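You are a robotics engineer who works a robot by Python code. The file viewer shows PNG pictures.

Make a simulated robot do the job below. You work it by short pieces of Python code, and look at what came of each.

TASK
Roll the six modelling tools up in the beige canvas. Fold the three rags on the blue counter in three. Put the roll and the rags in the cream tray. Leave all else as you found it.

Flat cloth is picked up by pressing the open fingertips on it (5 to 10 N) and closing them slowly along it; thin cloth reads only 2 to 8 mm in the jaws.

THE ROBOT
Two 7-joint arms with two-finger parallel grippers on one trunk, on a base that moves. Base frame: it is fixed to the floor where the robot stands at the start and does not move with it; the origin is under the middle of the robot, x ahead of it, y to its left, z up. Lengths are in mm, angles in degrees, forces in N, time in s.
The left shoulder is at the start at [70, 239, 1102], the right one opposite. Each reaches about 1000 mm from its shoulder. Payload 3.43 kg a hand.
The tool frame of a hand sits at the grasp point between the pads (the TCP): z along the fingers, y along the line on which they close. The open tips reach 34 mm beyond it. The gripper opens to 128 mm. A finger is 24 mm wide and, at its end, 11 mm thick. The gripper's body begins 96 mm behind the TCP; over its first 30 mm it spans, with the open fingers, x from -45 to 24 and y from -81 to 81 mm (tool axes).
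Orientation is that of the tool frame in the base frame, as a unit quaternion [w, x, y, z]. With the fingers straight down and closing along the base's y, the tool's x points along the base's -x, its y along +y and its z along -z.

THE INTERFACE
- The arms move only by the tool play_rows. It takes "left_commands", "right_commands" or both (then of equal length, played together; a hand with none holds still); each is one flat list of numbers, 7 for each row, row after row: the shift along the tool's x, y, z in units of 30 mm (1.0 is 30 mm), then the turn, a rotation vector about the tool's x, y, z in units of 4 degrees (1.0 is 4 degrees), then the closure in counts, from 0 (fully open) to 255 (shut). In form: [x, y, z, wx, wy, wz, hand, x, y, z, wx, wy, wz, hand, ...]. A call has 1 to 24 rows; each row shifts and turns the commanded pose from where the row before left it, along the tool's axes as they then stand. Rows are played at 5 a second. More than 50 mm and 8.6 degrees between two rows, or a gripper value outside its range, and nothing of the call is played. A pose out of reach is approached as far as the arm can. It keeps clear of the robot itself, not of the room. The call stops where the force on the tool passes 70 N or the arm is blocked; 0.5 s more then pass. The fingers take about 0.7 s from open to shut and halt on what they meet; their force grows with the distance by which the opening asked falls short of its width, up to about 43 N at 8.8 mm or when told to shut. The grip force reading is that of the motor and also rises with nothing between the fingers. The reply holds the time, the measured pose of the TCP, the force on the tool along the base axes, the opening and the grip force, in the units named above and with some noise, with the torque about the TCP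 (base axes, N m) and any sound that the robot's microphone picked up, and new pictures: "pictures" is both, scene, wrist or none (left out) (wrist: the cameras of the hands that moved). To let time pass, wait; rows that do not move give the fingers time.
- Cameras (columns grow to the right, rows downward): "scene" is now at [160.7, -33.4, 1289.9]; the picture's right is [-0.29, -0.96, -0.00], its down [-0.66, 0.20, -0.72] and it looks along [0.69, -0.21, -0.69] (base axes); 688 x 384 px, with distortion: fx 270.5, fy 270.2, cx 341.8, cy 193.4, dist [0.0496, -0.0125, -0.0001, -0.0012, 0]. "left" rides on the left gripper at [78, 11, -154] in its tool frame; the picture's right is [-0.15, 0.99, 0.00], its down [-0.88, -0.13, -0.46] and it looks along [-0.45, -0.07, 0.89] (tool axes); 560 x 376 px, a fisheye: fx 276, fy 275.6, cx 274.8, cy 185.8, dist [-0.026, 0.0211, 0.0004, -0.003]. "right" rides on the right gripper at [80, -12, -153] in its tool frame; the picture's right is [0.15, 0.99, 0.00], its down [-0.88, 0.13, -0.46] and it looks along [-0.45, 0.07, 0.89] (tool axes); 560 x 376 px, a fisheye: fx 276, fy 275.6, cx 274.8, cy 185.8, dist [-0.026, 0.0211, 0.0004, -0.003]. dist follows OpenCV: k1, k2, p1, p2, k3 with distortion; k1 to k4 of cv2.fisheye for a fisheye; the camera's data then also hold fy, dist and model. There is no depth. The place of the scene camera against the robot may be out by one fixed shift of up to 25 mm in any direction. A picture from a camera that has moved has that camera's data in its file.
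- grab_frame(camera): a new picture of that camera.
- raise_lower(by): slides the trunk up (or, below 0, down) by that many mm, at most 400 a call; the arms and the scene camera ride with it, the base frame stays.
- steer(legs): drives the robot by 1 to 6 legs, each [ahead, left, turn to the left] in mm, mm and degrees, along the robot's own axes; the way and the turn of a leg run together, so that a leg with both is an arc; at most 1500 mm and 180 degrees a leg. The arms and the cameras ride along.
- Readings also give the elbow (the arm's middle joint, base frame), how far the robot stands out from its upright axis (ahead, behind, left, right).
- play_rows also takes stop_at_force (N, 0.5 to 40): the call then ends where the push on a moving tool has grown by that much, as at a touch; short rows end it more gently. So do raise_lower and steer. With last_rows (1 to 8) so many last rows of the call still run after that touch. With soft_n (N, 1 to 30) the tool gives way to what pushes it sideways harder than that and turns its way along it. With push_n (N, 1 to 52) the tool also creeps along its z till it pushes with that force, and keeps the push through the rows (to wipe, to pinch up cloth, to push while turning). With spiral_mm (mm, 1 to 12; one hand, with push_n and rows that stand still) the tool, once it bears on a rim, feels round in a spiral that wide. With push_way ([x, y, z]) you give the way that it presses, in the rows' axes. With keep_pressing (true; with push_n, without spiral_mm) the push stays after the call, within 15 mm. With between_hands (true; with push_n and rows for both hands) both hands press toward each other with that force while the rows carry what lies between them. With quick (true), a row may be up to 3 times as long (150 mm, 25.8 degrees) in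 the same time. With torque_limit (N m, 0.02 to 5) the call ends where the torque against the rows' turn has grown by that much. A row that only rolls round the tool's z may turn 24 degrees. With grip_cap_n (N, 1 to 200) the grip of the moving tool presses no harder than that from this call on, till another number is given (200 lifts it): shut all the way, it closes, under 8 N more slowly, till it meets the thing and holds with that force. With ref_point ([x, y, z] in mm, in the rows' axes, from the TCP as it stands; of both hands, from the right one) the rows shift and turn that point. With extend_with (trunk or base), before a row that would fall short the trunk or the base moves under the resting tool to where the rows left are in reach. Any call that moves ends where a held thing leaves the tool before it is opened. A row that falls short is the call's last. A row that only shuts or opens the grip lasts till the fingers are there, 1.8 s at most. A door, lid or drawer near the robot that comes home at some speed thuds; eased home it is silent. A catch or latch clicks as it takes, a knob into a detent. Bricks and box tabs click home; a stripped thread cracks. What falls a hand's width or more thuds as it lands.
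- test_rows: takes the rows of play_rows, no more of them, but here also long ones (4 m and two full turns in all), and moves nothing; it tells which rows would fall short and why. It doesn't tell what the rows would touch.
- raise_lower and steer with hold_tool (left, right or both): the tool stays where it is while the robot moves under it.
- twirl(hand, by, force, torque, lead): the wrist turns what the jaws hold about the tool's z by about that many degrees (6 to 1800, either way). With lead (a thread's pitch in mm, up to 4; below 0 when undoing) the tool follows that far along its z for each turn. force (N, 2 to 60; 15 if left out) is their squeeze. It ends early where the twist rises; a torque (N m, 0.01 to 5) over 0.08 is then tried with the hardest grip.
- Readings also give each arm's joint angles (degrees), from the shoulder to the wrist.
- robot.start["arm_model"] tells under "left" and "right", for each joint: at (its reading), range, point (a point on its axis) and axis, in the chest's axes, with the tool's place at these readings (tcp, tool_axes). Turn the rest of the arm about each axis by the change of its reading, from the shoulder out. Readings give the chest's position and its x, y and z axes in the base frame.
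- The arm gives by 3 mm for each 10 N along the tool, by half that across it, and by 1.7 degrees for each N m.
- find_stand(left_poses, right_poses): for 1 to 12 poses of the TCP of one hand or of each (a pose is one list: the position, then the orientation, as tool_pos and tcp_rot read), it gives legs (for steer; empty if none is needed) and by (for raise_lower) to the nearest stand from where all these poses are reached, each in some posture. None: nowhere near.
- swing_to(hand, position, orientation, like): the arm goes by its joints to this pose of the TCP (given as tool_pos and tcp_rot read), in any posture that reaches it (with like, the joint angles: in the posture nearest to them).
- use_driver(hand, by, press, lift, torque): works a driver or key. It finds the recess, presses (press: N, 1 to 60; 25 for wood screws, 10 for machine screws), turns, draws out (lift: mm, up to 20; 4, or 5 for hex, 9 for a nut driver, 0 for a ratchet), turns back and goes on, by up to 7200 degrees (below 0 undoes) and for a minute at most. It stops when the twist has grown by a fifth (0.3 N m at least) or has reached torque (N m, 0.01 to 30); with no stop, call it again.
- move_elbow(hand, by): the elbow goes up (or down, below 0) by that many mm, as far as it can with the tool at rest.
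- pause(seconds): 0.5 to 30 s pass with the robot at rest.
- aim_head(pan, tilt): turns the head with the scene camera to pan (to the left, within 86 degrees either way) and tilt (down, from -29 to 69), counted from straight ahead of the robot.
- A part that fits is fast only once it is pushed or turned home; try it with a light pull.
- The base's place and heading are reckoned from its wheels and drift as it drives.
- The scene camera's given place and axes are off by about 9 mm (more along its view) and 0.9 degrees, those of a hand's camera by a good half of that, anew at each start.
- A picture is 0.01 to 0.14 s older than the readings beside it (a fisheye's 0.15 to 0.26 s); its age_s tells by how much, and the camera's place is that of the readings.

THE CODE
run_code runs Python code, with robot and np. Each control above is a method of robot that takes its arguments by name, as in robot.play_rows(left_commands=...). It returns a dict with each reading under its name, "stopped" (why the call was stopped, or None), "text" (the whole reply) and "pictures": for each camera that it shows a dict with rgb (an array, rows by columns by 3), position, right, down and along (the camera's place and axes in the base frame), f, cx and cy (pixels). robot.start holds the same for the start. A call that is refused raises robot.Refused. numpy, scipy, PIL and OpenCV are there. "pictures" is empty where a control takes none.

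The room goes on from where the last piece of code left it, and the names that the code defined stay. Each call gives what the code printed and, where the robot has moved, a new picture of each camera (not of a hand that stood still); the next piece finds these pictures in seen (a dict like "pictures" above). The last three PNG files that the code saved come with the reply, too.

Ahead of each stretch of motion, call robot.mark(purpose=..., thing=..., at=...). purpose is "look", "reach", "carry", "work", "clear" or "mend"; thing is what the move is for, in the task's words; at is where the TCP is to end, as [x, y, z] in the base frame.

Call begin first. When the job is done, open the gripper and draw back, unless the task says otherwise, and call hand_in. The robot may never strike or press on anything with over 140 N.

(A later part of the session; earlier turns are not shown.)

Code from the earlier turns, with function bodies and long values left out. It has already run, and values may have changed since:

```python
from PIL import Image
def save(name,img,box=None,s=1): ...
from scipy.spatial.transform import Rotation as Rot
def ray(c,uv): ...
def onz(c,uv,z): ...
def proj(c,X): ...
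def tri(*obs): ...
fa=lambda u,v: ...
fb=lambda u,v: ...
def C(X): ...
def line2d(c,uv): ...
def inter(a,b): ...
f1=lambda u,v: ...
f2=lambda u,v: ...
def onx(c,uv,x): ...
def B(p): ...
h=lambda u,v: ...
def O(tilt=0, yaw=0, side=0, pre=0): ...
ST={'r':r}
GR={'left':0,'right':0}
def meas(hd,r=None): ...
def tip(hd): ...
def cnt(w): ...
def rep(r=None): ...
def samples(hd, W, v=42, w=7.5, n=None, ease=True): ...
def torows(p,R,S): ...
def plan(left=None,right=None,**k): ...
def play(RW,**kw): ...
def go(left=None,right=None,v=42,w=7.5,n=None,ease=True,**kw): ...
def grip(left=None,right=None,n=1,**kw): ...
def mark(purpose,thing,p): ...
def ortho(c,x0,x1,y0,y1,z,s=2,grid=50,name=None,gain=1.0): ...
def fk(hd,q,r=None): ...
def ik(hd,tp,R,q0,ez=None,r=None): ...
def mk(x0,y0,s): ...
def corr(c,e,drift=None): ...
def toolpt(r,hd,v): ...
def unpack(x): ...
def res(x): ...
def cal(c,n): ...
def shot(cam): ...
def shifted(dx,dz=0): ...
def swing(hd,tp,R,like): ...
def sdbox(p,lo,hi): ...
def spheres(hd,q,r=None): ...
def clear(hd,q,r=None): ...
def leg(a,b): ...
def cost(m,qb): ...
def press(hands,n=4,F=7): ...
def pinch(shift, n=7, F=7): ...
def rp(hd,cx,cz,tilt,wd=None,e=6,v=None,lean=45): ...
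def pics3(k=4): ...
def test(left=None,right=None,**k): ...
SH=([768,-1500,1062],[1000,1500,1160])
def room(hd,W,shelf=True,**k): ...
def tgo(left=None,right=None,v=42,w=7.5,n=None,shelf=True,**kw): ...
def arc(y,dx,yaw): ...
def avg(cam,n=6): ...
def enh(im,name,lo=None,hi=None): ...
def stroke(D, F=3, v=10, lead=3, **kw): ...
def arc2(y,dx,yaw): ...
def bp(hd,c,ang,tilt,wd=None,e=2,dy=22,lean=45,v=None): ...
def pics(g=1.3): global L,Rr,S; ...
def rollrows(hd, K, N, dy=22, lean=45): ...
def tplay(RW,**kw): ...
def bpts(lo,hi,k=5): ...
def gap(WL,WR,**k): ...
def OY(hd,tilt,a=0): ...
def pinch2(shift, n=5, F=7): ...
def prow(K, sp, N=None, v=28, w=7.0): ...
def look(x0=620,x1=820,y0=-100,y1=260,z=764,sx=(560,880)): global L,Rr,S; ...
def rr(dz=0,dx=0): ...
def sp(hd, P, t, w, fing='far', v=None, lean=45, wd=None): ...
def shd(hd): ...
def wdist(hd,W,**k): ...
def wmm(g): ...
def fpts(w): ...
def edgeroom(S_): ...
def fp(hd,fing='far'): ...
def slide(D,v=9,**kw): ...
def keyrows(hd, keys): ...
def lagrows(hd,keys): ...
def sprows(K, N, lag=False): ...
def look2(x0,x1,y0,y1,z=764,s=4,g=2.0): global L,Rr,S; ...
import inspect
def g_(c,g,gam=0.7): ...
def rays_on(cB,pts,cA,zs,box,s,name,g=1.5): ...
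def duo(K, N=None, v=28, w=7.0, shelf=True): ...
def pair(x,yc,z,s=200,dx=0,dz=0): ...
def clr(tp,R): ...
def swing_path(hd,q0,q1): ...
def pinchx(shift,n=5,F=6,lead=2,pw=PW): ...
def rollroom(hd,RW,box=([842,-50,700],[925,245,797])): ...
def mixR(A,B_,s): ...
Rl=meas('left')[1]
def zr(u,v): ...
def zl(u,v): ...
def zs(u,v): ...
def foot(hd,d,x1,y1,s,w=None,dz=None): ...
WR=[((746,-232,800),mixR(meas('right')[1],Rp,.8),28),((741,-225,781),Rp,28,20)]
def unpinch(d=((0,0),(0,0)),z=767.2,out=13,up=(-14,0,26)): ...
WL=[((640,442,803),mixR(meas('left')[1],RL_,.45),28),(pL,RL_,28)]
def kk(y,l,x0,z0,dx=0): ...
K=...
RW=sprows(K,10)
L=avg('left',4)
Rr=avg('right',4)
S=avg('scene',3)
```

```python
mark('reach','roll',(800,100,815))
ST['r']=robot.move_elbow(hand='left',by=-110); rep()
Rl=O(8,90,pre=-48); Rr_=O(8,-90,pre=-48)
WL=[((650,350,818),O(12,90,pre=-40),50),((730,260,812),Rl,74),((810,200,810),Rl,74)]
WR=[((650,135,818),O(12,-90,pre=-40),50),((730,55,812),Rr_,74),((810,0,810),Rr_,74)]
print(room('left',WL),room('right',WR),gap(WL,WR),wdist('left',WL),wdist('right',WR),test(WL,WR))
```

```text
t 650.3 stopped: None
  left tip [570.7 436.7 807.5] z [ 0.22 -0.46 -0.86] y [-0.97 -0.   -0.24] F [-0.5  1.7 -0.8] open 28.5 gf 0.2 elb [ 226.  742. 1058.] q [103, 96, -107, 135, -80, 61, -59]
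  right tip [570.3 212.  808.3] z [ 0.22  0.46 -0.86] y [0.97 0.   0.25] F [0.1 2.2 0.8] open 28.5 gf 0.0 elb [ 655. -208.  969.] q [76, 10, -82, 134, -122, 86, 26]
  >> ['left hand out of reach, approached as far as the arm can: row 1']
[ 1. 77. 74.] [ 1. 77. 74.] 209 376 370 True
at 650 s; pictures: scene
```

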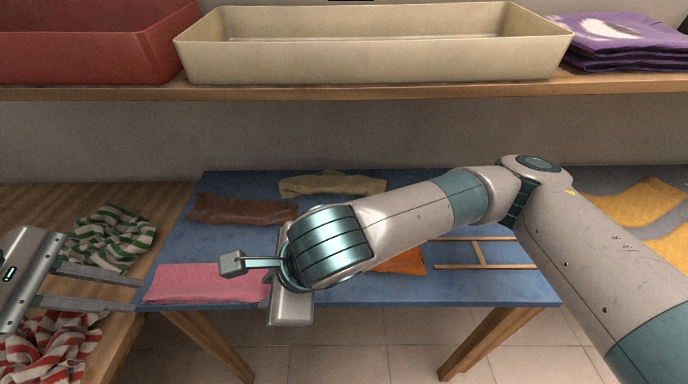

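```python
WL=[((645,360,818),O(12,90,pre=-40),50),((715,270,812),Rl,74)]
WR=[((645,140,818),O(12,-90,pre=-40),50),((715,62,812),Rr_,74)]
tgo(WL,WR,v=34); rep()
ez=C(ST['r']['left_elbow'])[2]
if ez>985: ST['r']=robot.move_elbow(hand='left',by=float(955-ez)); rep()
```

```text
t 653.2 stopped: None
  left tip [714.4 269.7 811.3] z [ 0.09 -0.74 -0.66] y [-0.99  0.   -0.13] F [-0.5  3.2 -0.7] open 74.5 gf 0.0 elb [ 445.  690. 1076.] q [94, 66, -108, 114, -54, 41, -68]
  right tip [714.6  62.3 811.4] z [ 0.1   0.74 -0.66] y [ 0.99 -0.    0.14] F [0.6 1.9 1.4] open 73.3 gf 0.0 elb [ 544. -443.  948.] q [66, 44, -72, 119, -93, 52, -26]
  >> ["left joints allow a turn about the tool's z of: [110.0, -270.0]", "right joints allow a turn about the tool's z of: [200.0, -140.0]"]
t 655.4 stopped: None
  left tip [714.  270.5 810.9] z [ 0.09 -0.74 -0.66] y [-0.99  0.   -0.13] F [ 0.   2.5 -0.1] open 74.5 gf 0.1 elb [427. 684. 958.] q [54, 63, -56, 114, -71, 60, -56]
  right tip [714.6  62.3 811.5] z [ 0.1   0.74 -0.66] y [ 0.99 -0.    0.14] F [0.6 1.8 1.3] open 73.3 gf 0.0 elb [ 544. -443.  946.] q [66, 44, -71, 119, -93, 52, -26]
at 655 s; pictures: scene, right, left
```

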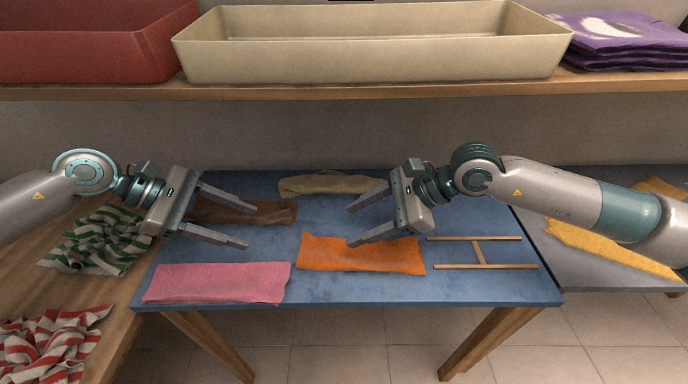

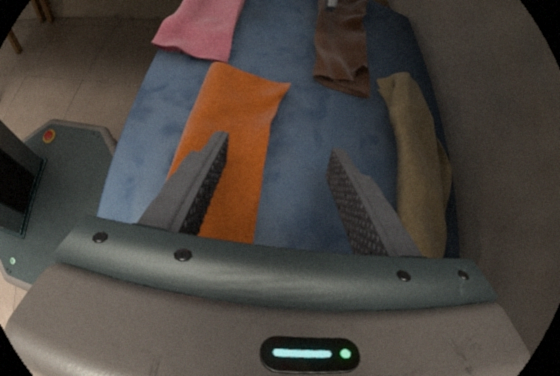

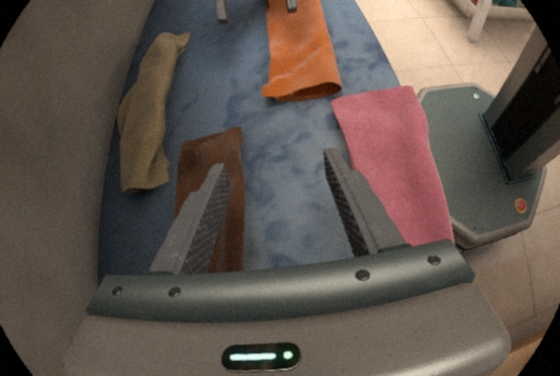

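```python
Rl=O(3,90,pre=-48); Rr_=O(3,-90,pre=-48)
WL=[((800,215,810),Rl,74),((872,165,809),Rl,74)]
WR=[((800,35,810),Rr_,74),((872,10,809),Rr_,74)]
print(room('left',WL),room('right',WR),gap(WL,WR))
tgo(WL,WR,v=30); rep()
L=avg('left',6);Rr=avg('right',6);S=avg('scene',6)
enh(ortho(L,810,965,-70,270,775,s=4,grid=20,gain=2),'a.png');enh(ortho(Rr,810,965,-70,270,775,s=4,grid=20,gain=2),'b.png');enh(Image.fromarray(g_(S,1.6,1.0)).crop((265,155,400,215)).resize((1350,600),Image.BICUBIC),'c.png')
```

```text
[-0. 10. 75.] [-0. 10. 75.] 268
Traceback (most recent call last):
  File "code198", line 5, in <module>
    tgo(WL,WR,v=30); rep()
    ~~~^^^^^^^^^^^^
  File "code49", line 15, in tgo
    assert (m[0]>-1 or not shelf) and m[1]>0 and m[2]>0,(hd,'shelf,wall,table',m)
           ^^^^^^^^^^^^^^^^^^^^^^^^^^^^^^^^^^^^^^^^^^^^
AssertionError: ('right', 'shelf,wall,table', array([-1., 10., 75.]))
at 655 s; pictures: none, as the robot has not moved
```

```python
Rl=O(3,90,pre=-49.5); Rr_=O(3,-90,pre=-49.5)
WL=[((790,218,810),Rl,74),((872,165,809),Rl,74)]
WR=[((790,38,810),Rr_,74),((872,10,809),Rr_,74)]
print(room('left',WL),room('right',WR),gap(WL,WR))
tgo(WL,WR,v=30); rep()
L=avg('left',6);Rr=avg('right',6);S=avg('scene',6)
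enh(ortho(L,810,965,-70,270,775,s=4,grid=20,gain=2),'a.png');enh(ortho(Rr,810,965,-70,270,775,s=4,grid=20,gain=2),'b.png');enh(Image.fromarray(g_(S,1.6,1.0)).crop((265,155,400,215)).resize((1350,600),Image.BICUBIC),'c.png')
```

```text
[ 5. 10. 71.] [ 4. 10. 71.] 278
t 657.5 stopped: None
  left tip [872.2 164.8 809.3] z [ 0.03 -0.76 -0.65] y [-1.    0.   -0.05] F [-0.1  1.9 -0.1] open 74.5 gf 0.1 elb [574. 546. 936.] q [65, 37, -60, 81, -74, 69, -58]
  right tip [871.9   9.5 808.9] z [ 0.03  0.76 -0.65] y [1.   0.   0.05] F [0.3 1.9 1. ] open 73.3 gf 0.0 elb [ 586. -392.  951.] q [69, 36, -66, 81, -71, 65, -57]
  >> ["left joints allow a turn about the tool's z of: [110.0, -280.0]", "right joints allow a turn about the tool's z of: [280.0, -110.0]"]
at 658 s; pictures: scene, right, left, a.png, b.png, c.png
```

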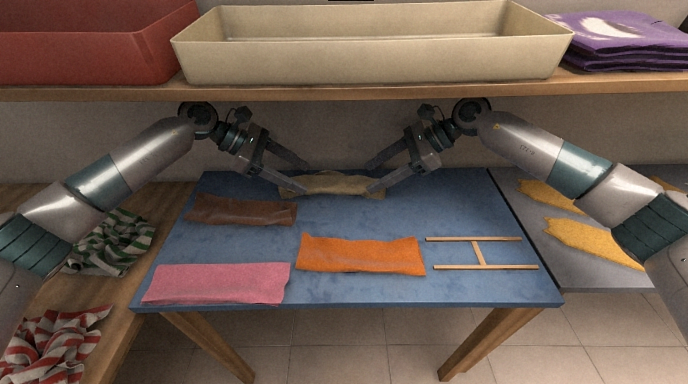

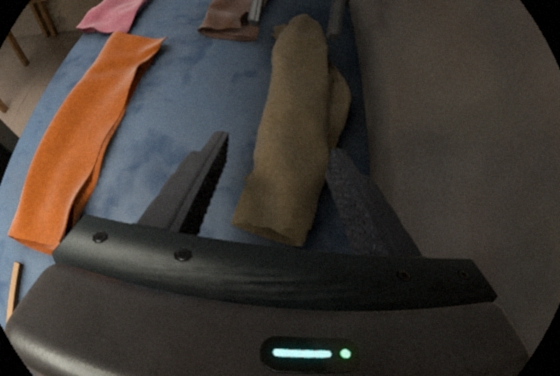

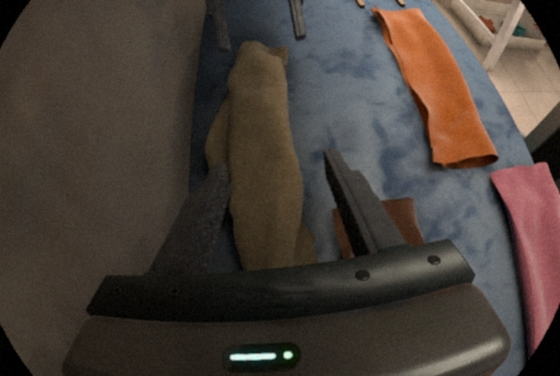

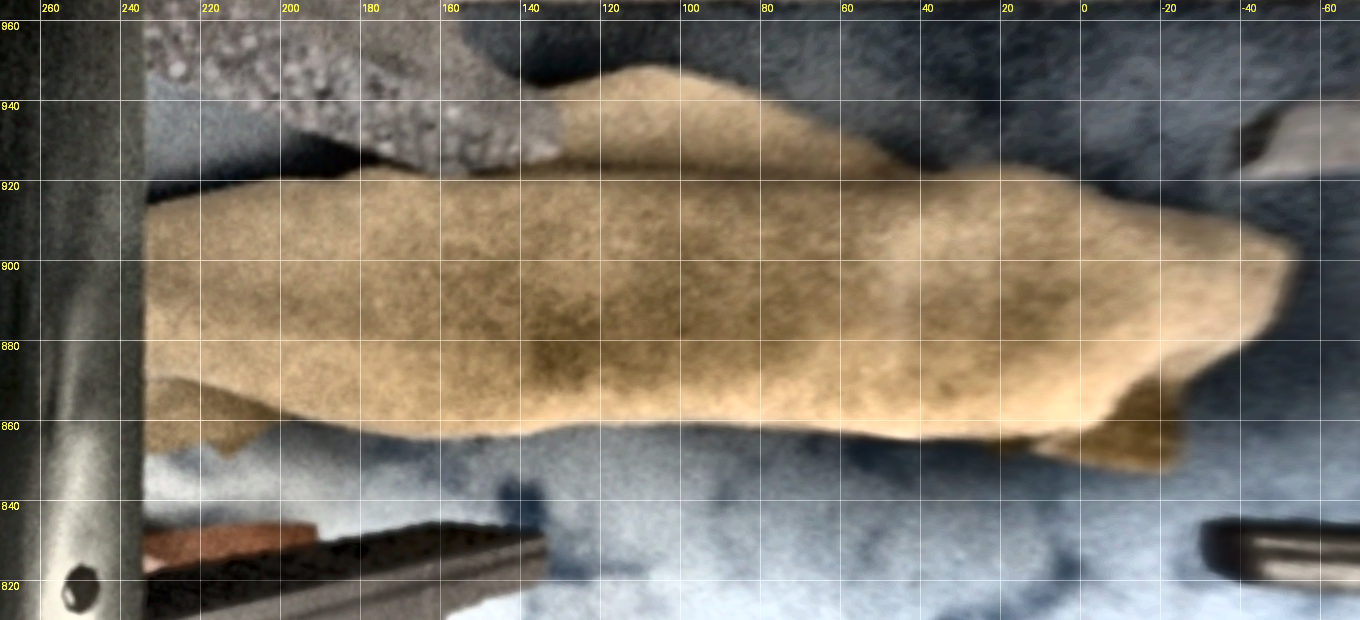

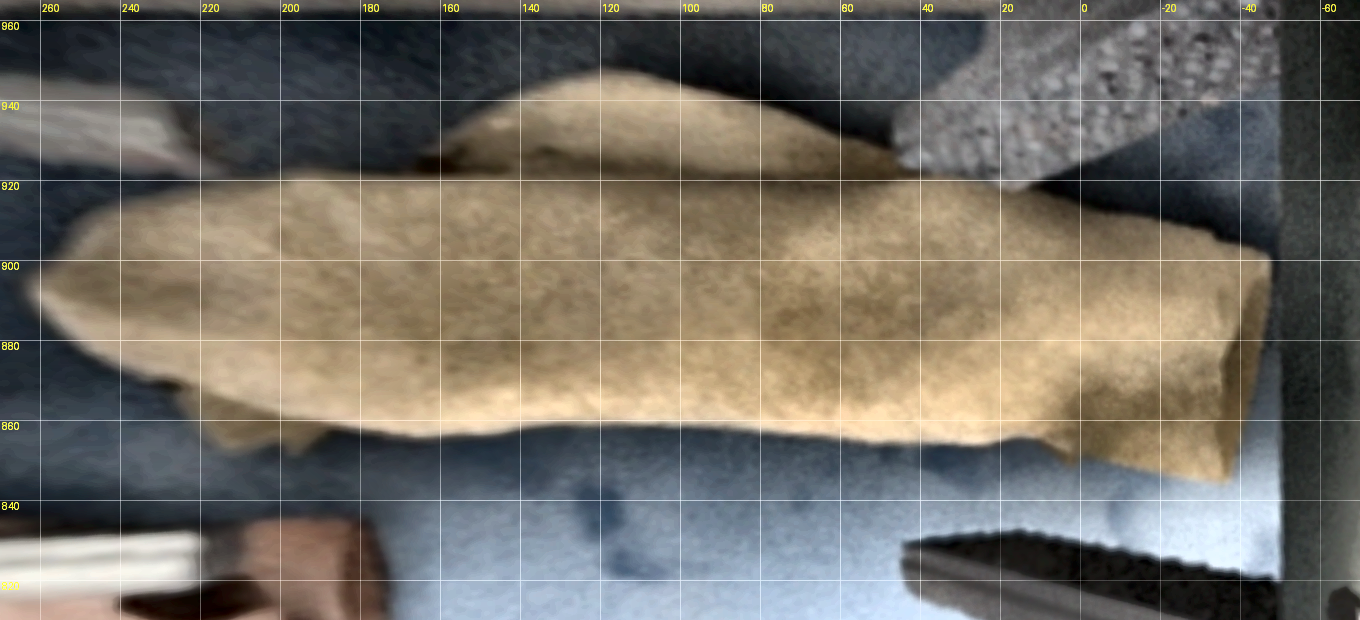

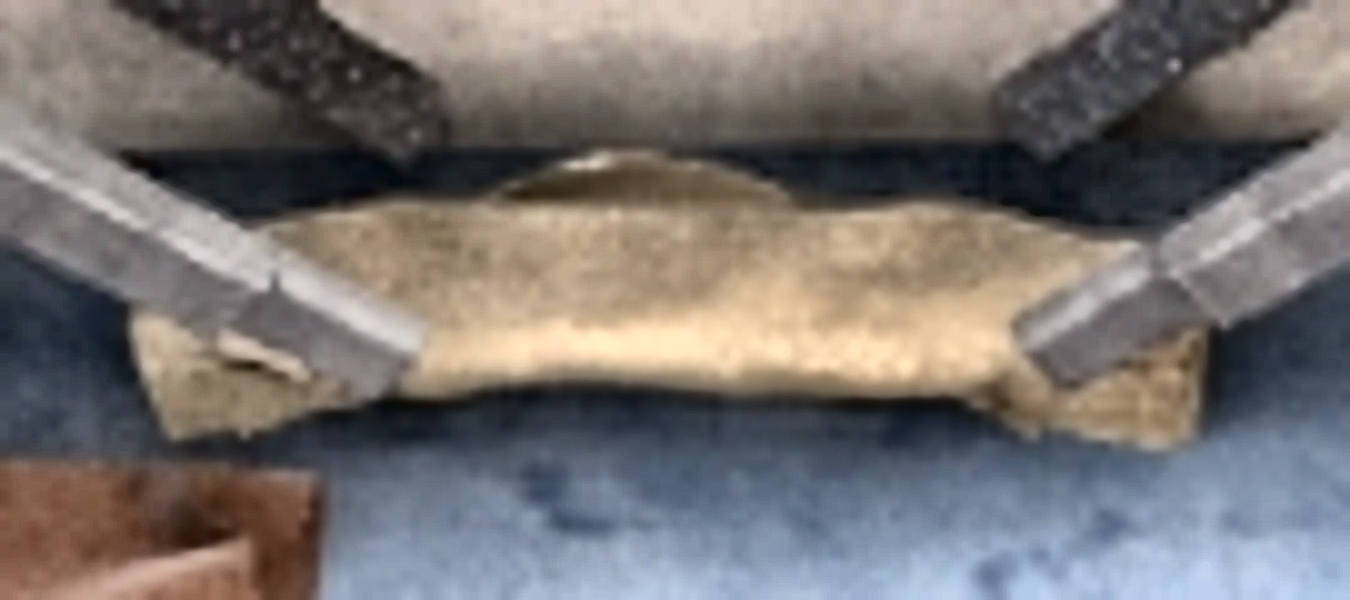

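```python
def rp(hd,x,yc,z,tilt,wd=None,lean=44,yaw=7,dy=26,v=None):
    s=1 if hd=='left' else -1; R=Rot.from_euler('z',s*yaw,degrees=True)*O(tilt,90*s,pre=-lean)
    return (np.array([x,yc+s*dy,z]),R,wd) if v is None else (np.array([x,yc+s*dy,z]),R,wd,v)
W={hd:[rp(hd,885.5,80,809,4,86,lean=49.5,dy=34,v=18),rp(hd,885.5,80,792,3.5,86,lean=46,v=12),rp(hd,885.5,80,774.5,3,86,lean=44,v=8)] for hd in ('left','right')}
print(room('left',W['left']),room('right',W['right']),gap(W['left'],W['right']),edgeroom(samples('left',W['left'])))
mark('reach','roll',(885.5,80,774))
tgo(W['left'],W['right']); rep()
L=avg('left',4);Rr=avg('right',4);S=avg('scene',4)
save('a.png',g_(L,2.2,.9),(130,0,430,260),3.4);save('b.png',g_(Rr,2.2,.9),(140,0,440,260),3.4);enh(Image.fromarray(g_(S,1.6,1.0)).crop((265,145,400,215)).resize((1350,700),Image.BICUBIC),'c.png')
```

```text
[ 5.  9. 53.] [ 5.  9. 53.] 127 (np.float64(3.0), 64)
t 659.5 stopped: None
  left tip [885.8 105.8 774.8] z [ 0.12 -0.69 -0.72] y [-0.99 -0.12 -0.05] F [-0.   1.6  0.6] open 84.2 gf 0.1 elb [594. 512. 932.] q [66, 32, -65, 84, -86, 62, -43]
  right tip [886.1  54.4 774.4] z [ 0.12  0.69 -0.72] y [ 0.99 -0.12  0.05] F [0.5 2.  1.5] open 85.4 gf 0.1 elb [ 603. -362.  951.] q [70, 31, -72, 83, -82, 58, -43]
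  >> ["left joints allow a turn about the tool's z of: [130.0, -270.0]", "right joints allow a turn about the tool's z of: [220.0, -130.0]"]
at 660 s; pictures: scene, right, left, a.png, b.png, c.png
```

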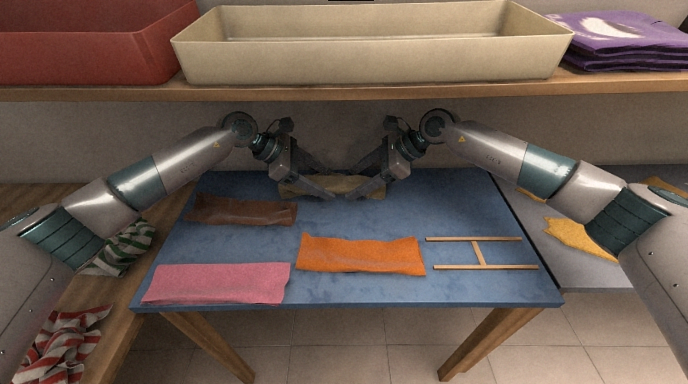

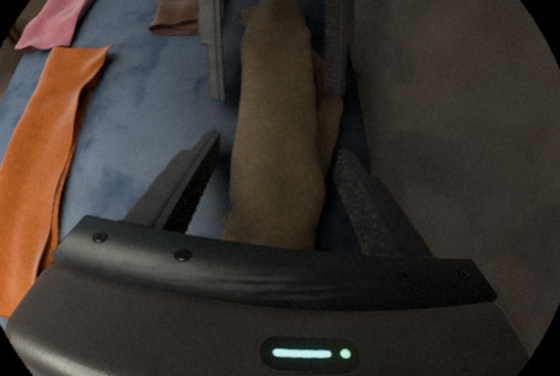

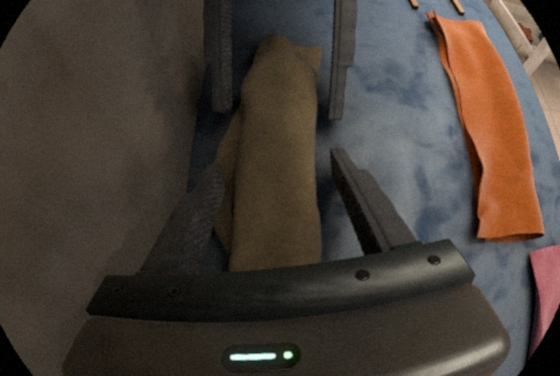

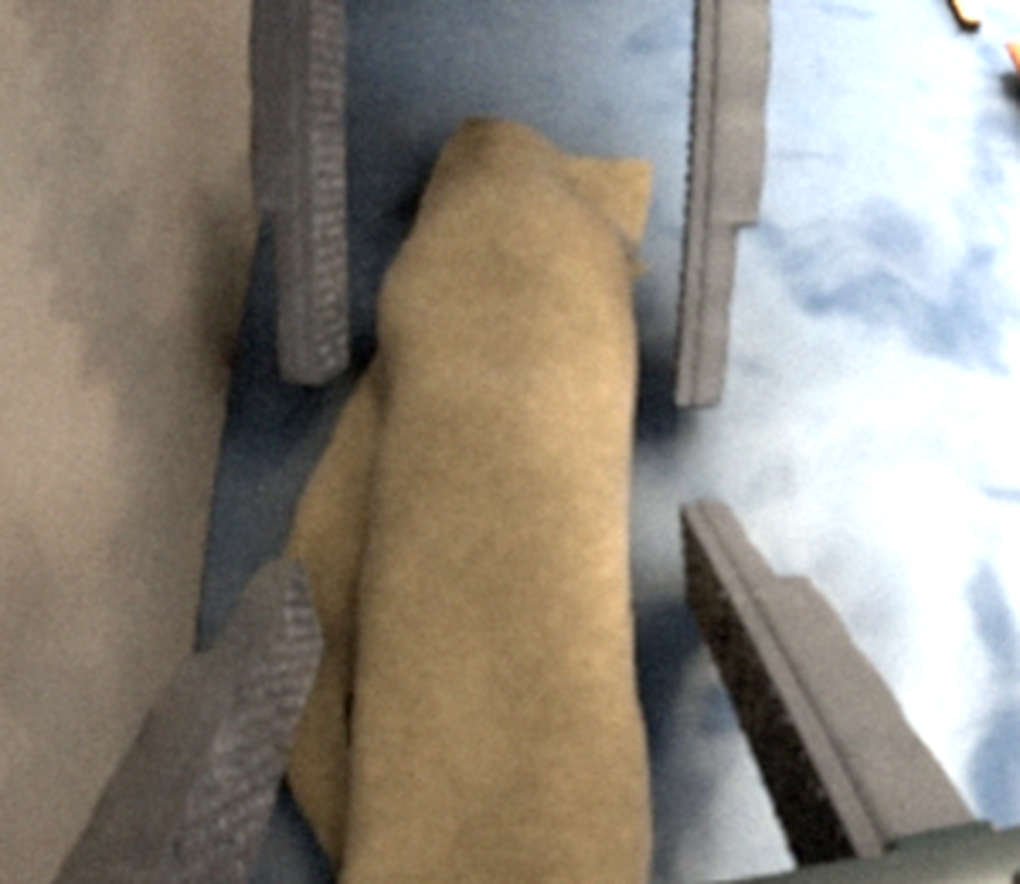

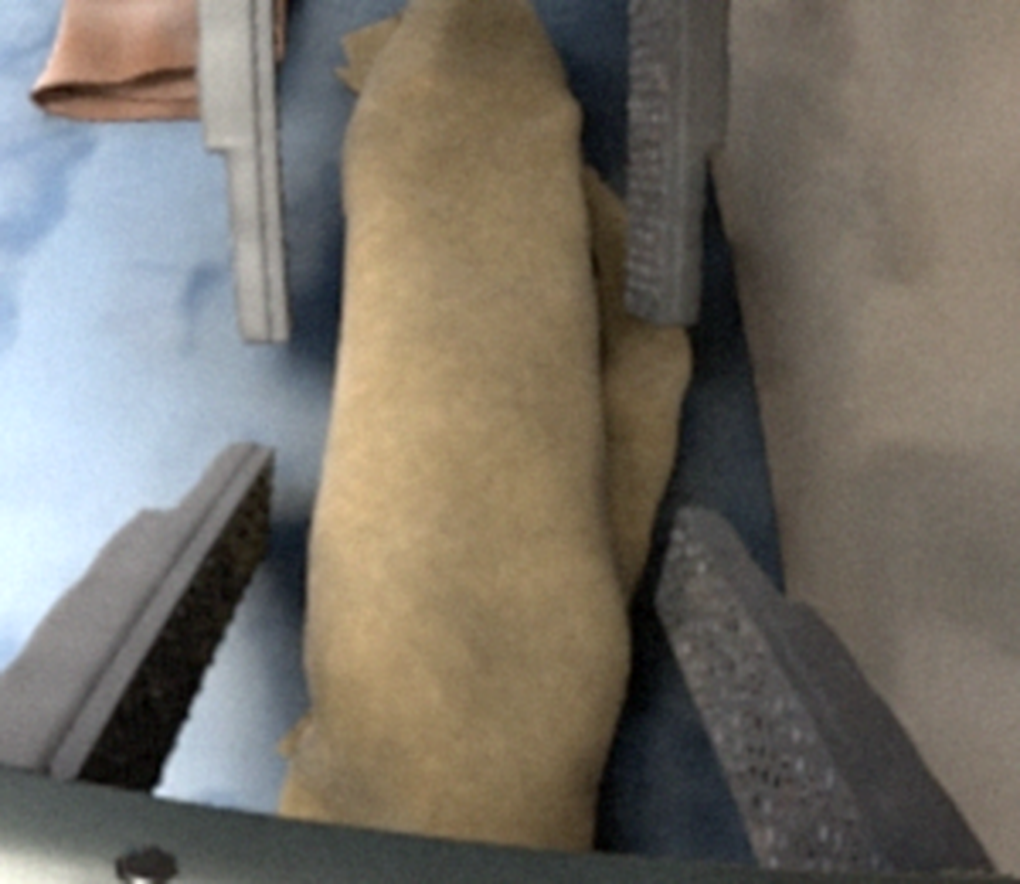

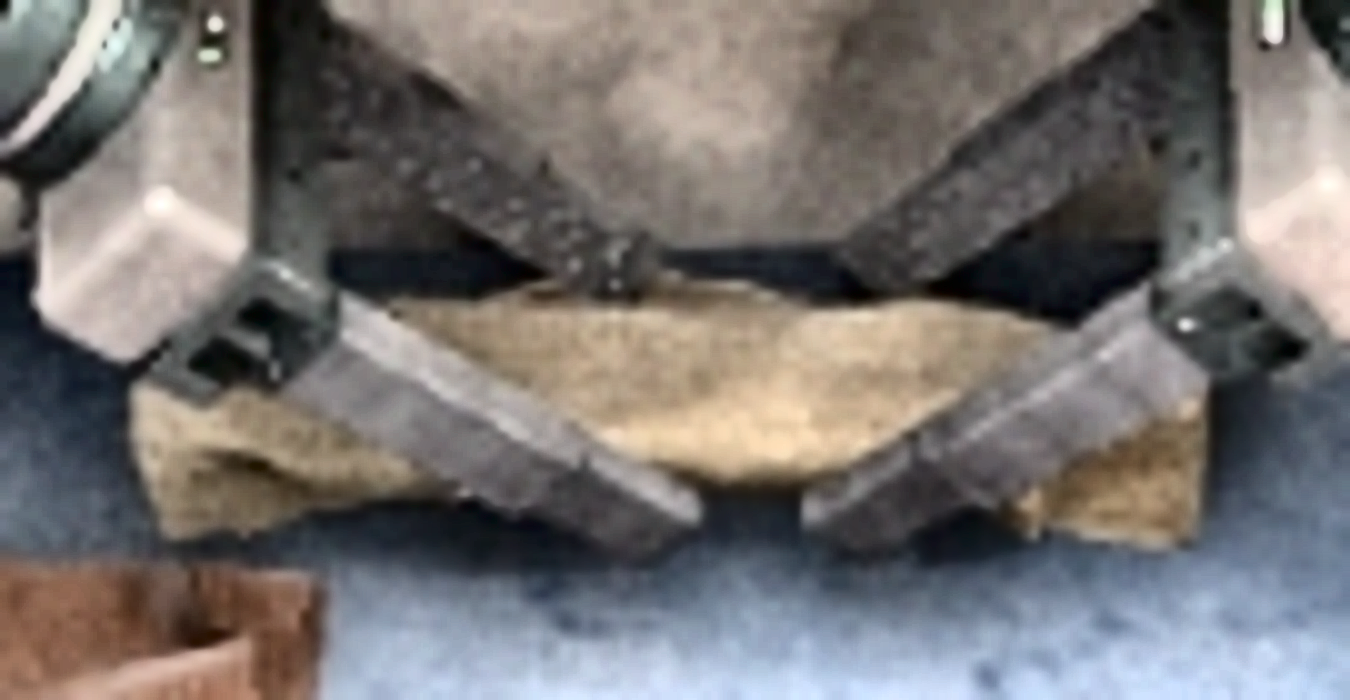

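```python
import inspect
rep(); print(GR, SH)
for cam in ('scene','left','right'):
    c=avg(cam,4); save(f'/tmp/{cam}_a.png',c['rgb'],s=2 if cam!='scene' else 2)
```

```text
t 659.5 stopped: None
  left tip [885.8 105.8 774.8] z [ 0.12 -0.69 -0.72] y [-0.99 -0.12 -0.05] F [-0.   1.6  0.6] open 84.2 gf 0.1 elb [594. 512. 932.] q [66, 32, -65, 84, -86, 62, -43]
  right tip [886.1  54.4 774.4] z [ 0.12  0.69 -0.72] y [ 0.99 -0.12  0.05] F [0.5 2.  1.5] open 85.4 gf 0.1 elb [ 603. -362.  951.] q [70, 31, -72, 83, -82, 58, -43]
  >> ["left joints allow a turn about the tool's z of: [130.0, -270.0]", "right joints allow a turn about the tool's z of: [220.0, -130.0]"]
{'left': 83.671875, 'right': 83.671875} ([768, -1500, 1062], [1000, 1500, 1160])
at 660 s; pictures: scene_a.png, left_a.png, right_a.png
```

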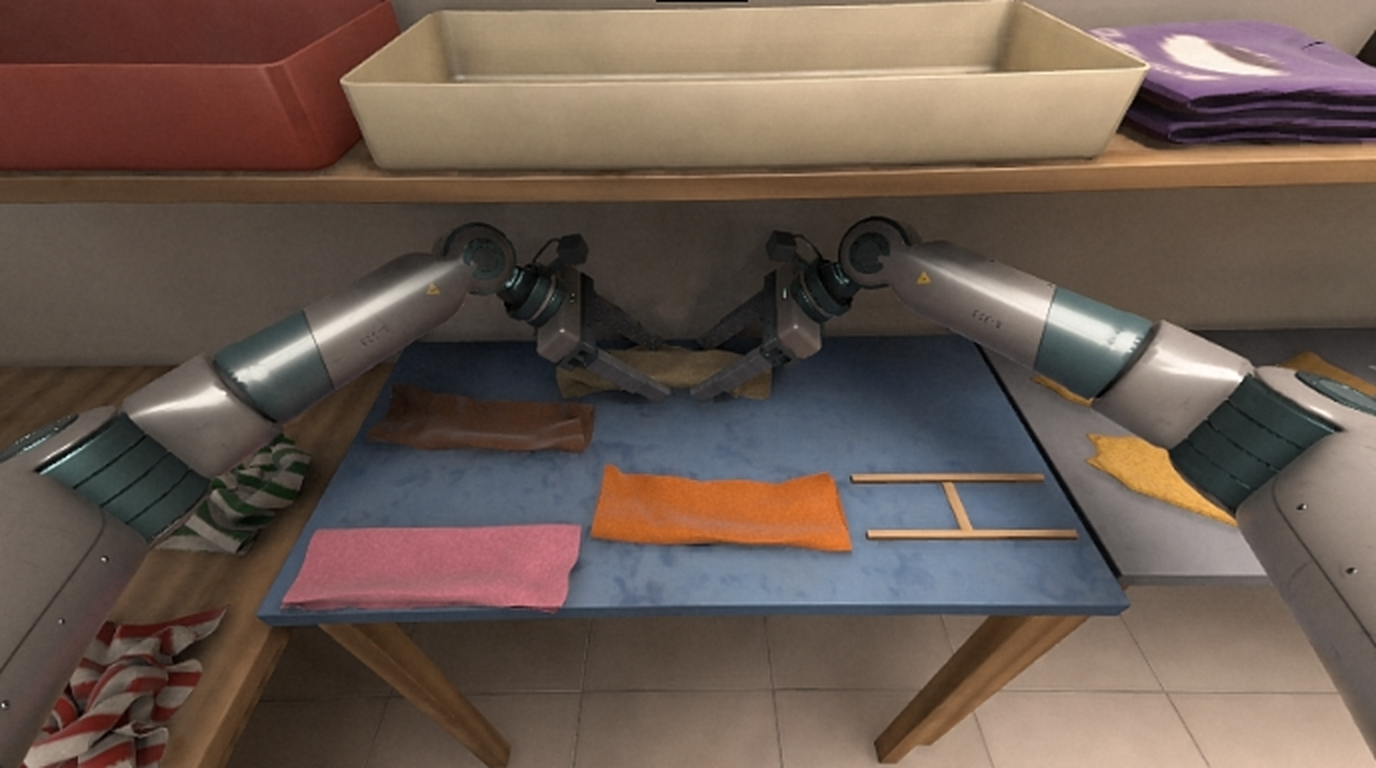

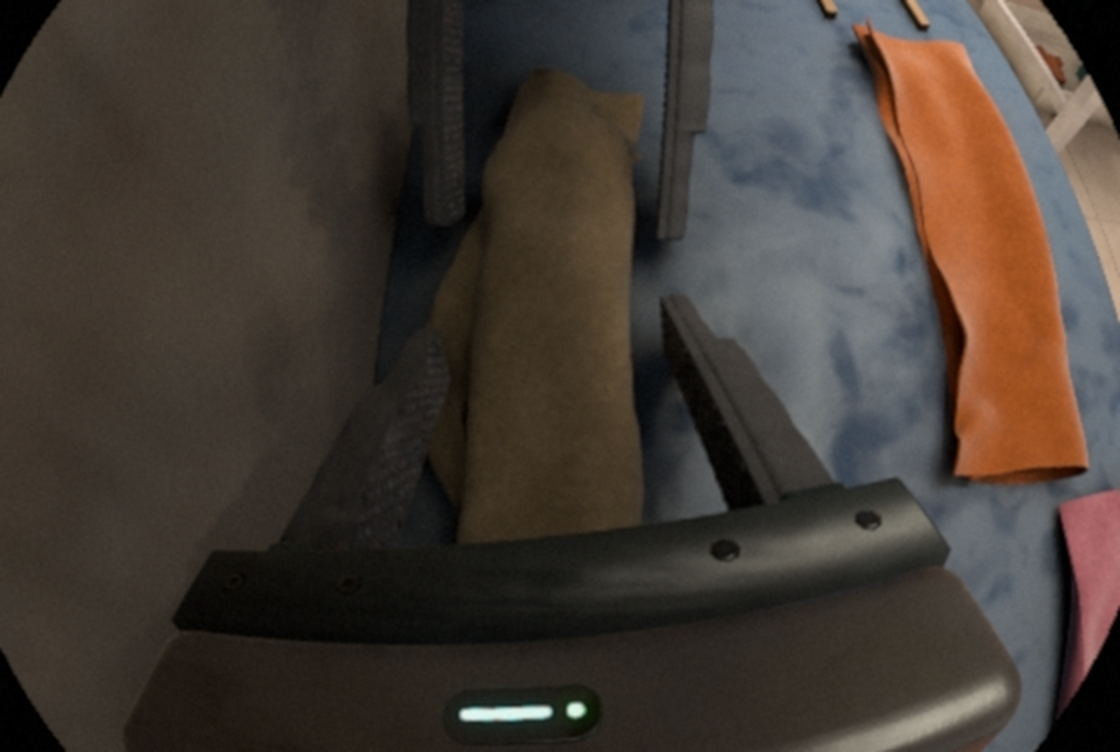

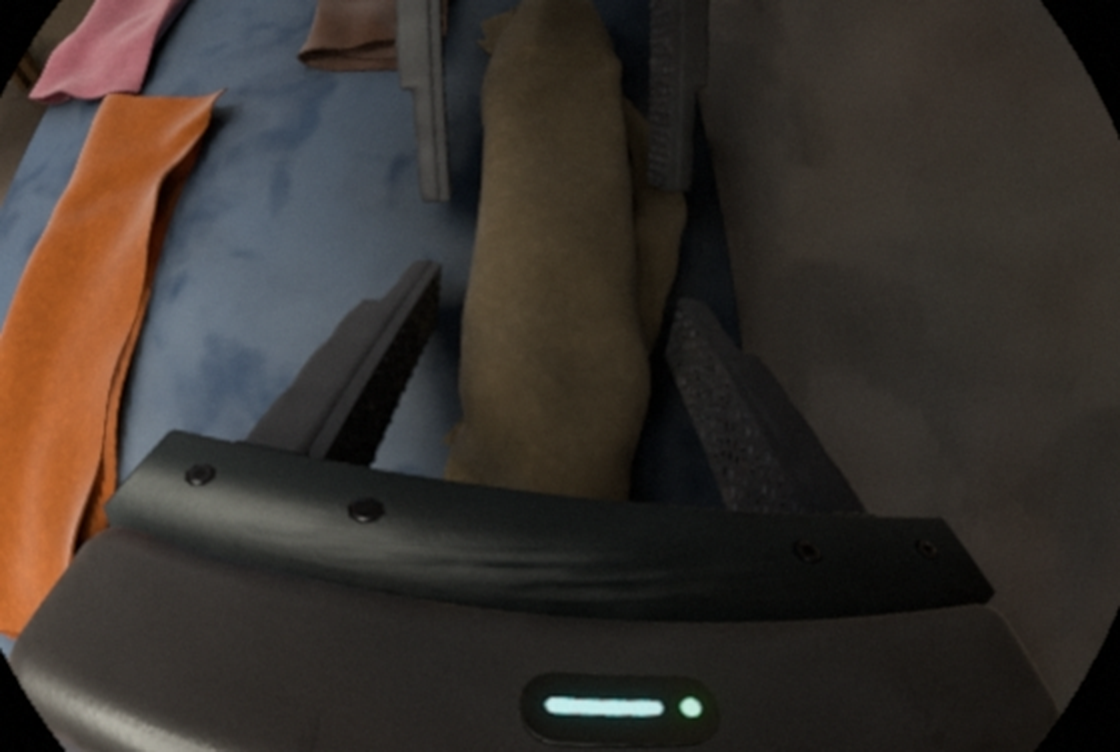

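```python
mark('reach','the canvas roll',[886,80,772])
RW={}
for hd in ('left','right'):
    p,R=meas(hd); t0=p+R.apply([0,0,34]); t1=np.array([886.5,t0[1],771.8])
    n=7
    rw=np.zeros((n,7)); rw[:5,:3]=R.inv().apply(t1-t0)/30/5
    rw[:,6]=[cnt(74),cnt(62),cnt(50),cnt(38),255,255,255]
    RW[hd]=rw
r=play(RW,grip_cap_n=6); rep()
```

```text
t 664.5 stopped: None
  left tip [886.4 106.1 772.9] z [ 0.12 -0.69 -0.72] y [-0.99 -0.12 -0.05] F [0.6 1.6 3.7] open 38.6 gf 5.7 elb [595. 510. 930.] q [66, 31, -65, 83, -85, 62, -43]
  right tip [886.3  53.7 772.5] z [ 0.12  0.69 -0.72] y [ 0.99 -0.12  0.05] F [0.6 2.  4.5] open 37.4 gf 5.4 elb [ 603. -362.  950.] q [70, 31, -72, 83, -82, 58, -43]
  >> ["left joints allow a turn about the tool's z of: [120.0, -270.0]", "right joints allow a turn about the tool's z of: [220.0, -130.0]"]
at 665 s; pictures: scene, right, left
```

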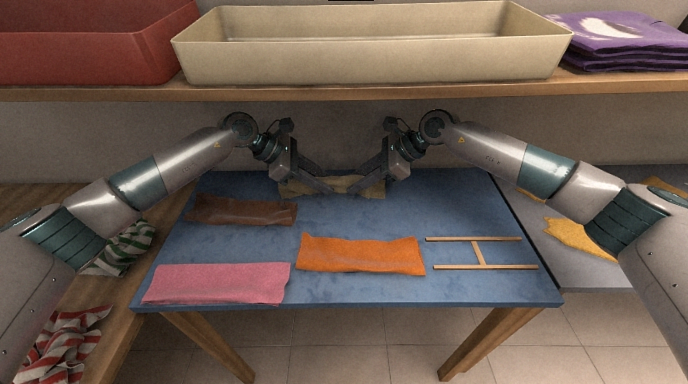

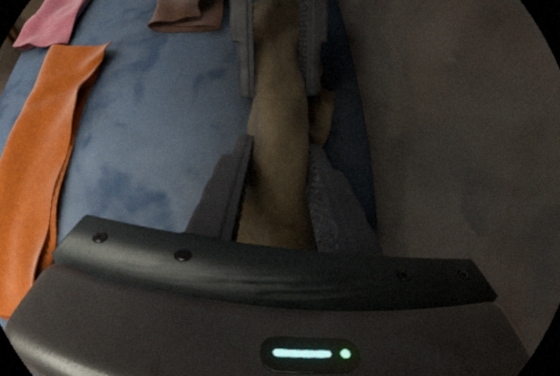

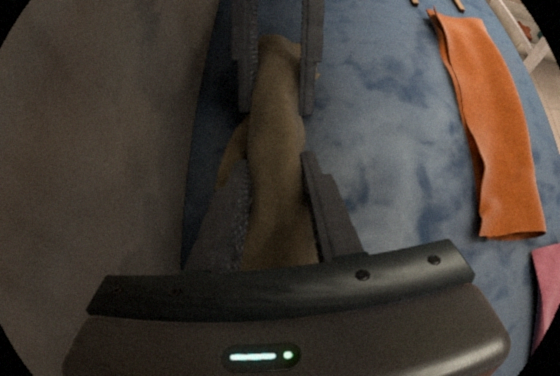

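```python
for cam in ('left','right'):
    c=avg(cam,6); save(f'/tmp/{cam}_a.png',g_(c,1.6,0.8)['rgb'] if isinstance(g_(c,1.6,0.8),dict) else g_(c,1.6,0.8),box=(150,0,420,300),s=3)
c=avg('scene',6); save('/tmp/scene_a.png',np.clip(c['rgb']*1.5,0,255).astype(np.uint8),box=(240,130,440,230),s=6)
```

```text
at 665 s; pictures: left_a.png, right_a.png, scene_a.png
```

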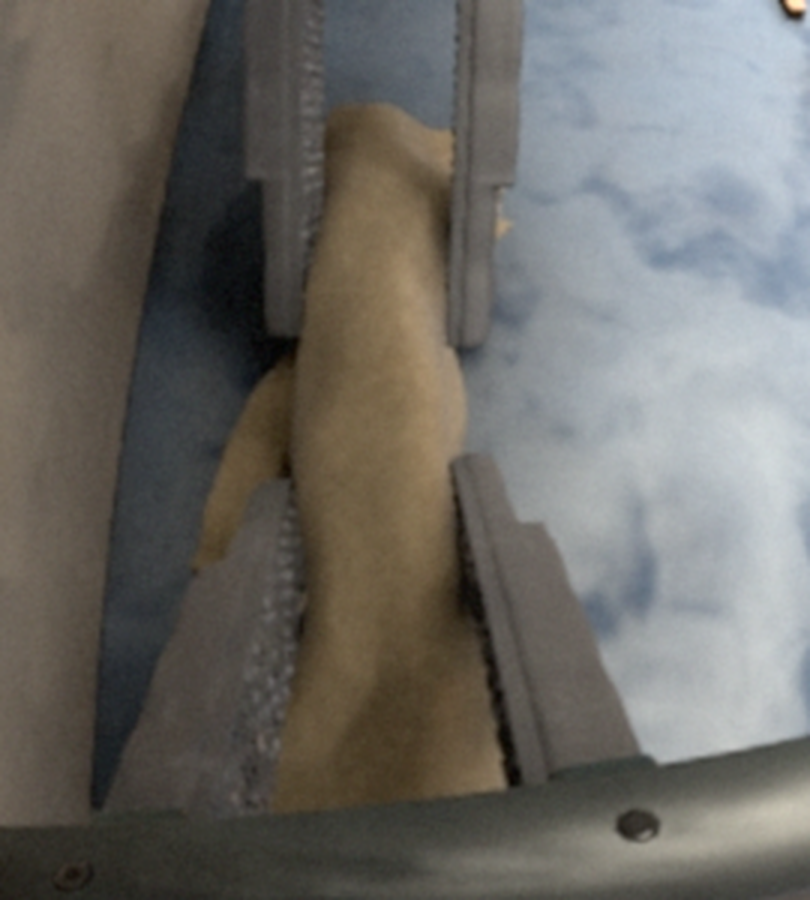

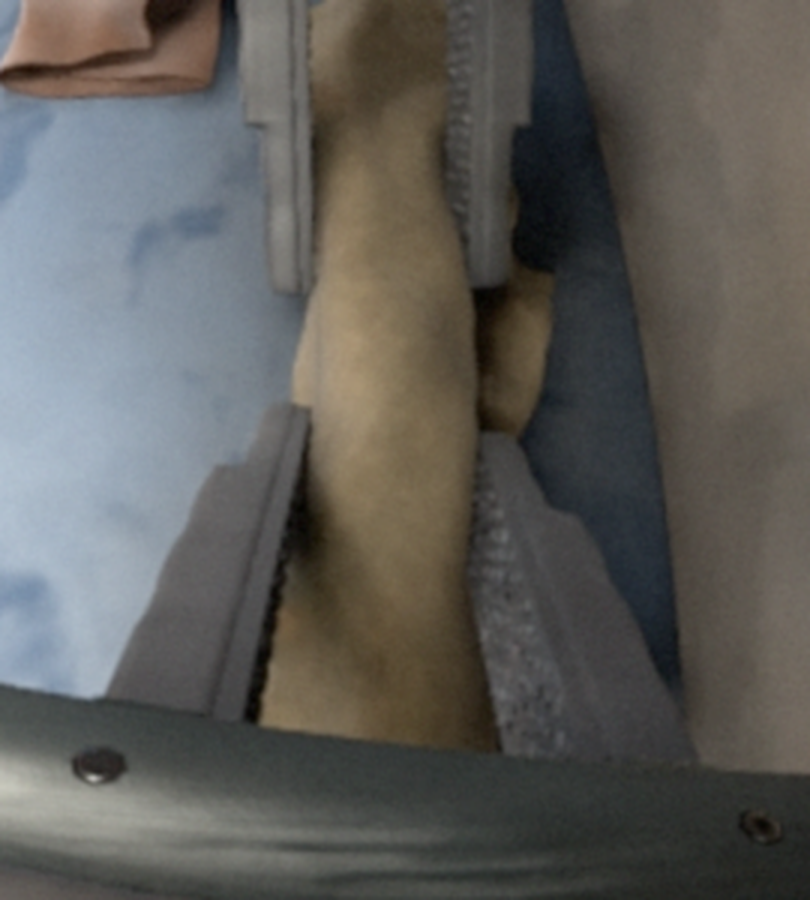

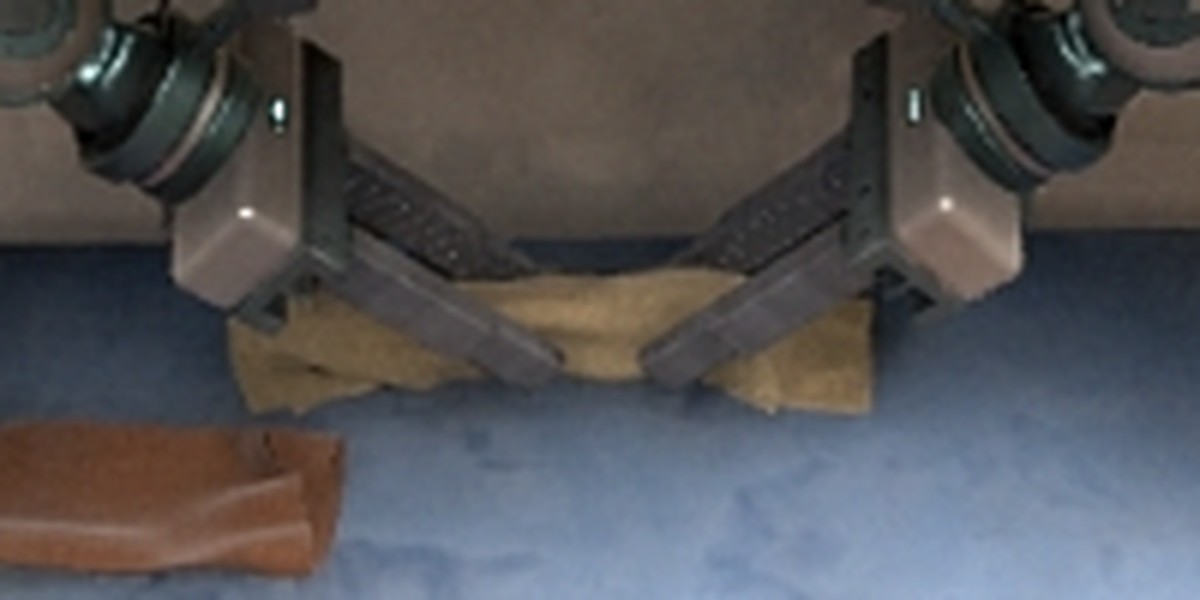

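```python
def rk(x,yc,z,lean,tilt=3,yaw=7,dy=26,v=None,wd=None):
    a=rp('left',x,yc,z,tilt,lean=lean,yaw=yaw,dy=dy); b=rp('right',x,yc,z,tilt,lean=lean,yaw=yaw,dy=dy)
    return (a[0],b[0],(a[1],b[1]),v,wd)
for z,l in ((792,45),(803,47),(810,49),(820,52)):
    k=rk(880,75,z,l); print(z,l,clr(k[0],k[2][0]),clr(k[1],k[2][1]))
RW=duo([rk(885,80,785,45,v=7),rk(876,74,803,47.5,v=10)],v=10,w=2)
mark('carry','the canvas roll',[876,74,803])
r=tplay(RW,grip_cap_n=7); rep()
```

```text
792 45 (7, 44) (7, 44)
803 47 (3, 36) (3, 36)
810 49 (3, 32) (3, 32)
820 52 (4, 28) (4, 28)
left shelf 5 edge (np.float64(6.9), 64) wrist dist 609
right shelf 5 edge (np.float64(6.7), 65) wrist dist 609
5 rows; gap 130 spacing 52 52
t 667.0 stopped: None
  left tip [876.  100.1 801.8] z [ 0.13 -0.73 -0.67] y [-0.99 -0.13 -0.06] F [-0.3  2.1  0.3] open 24.6 gf 0.1 elb [589. 522. 933.] q [66, 33, -64, 87, -84, 61, -41]
  right tip [876.5  47.9 801.8] z [ 0.13  0.73 -0.67] y [ 0.99 -0.13  0.05] F [1.  1.7 0.9] open 23.0 gf 0.0 elb [ 593. -380.  953.] q [70, 34, -70, 87, -80, 57, -42]
  >> ["left joints allow a turn about the tool's z of: [130.0, -280.0]", "right joints allow a turn about the tool's z of: [280.0, -130.0]"]
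at 667 s; pictures: scene, right, left
```

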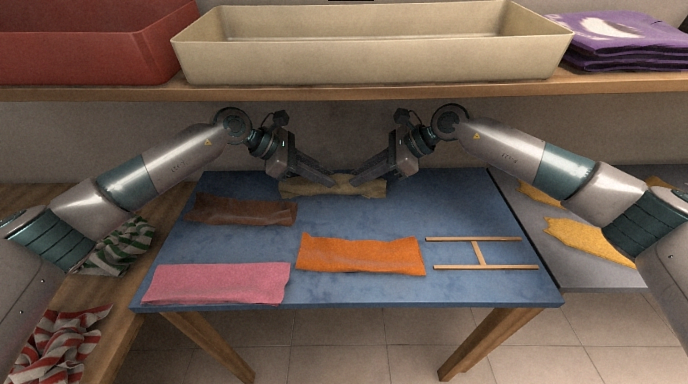

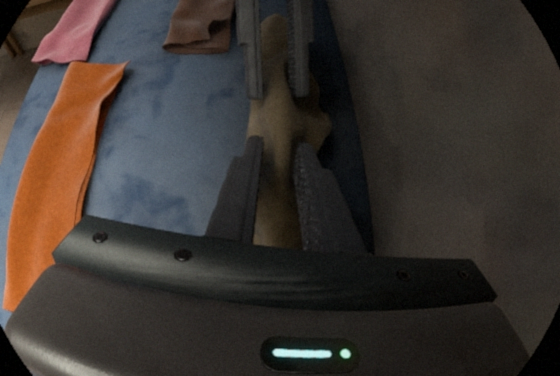

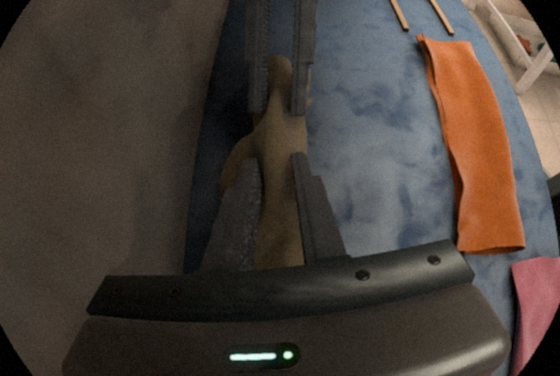

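```python
for cam in ('left','right'):
    c=avg(cam,6); save(f'/tmp/{cam}_a.png',g_(c,1.6,0.8)['rgb'] if isinstance(g_(c,1.6,0.8),dict) else g_(c,1.6,0.8),box=(150,0,420,300),s=3)
c=avg('scene',6); save('/tmp/scene_a.png',np.clip(c['rgb']*1.5,0,255).astype(np.uint8),box=(240,130,440,230),s=6)
r=robot.grab_frame(camera='scene'); print(r['text'][:1500])
```

```text
taken
at 667 s; pictures: left_a.png, right_a.png, scene_a.png
```

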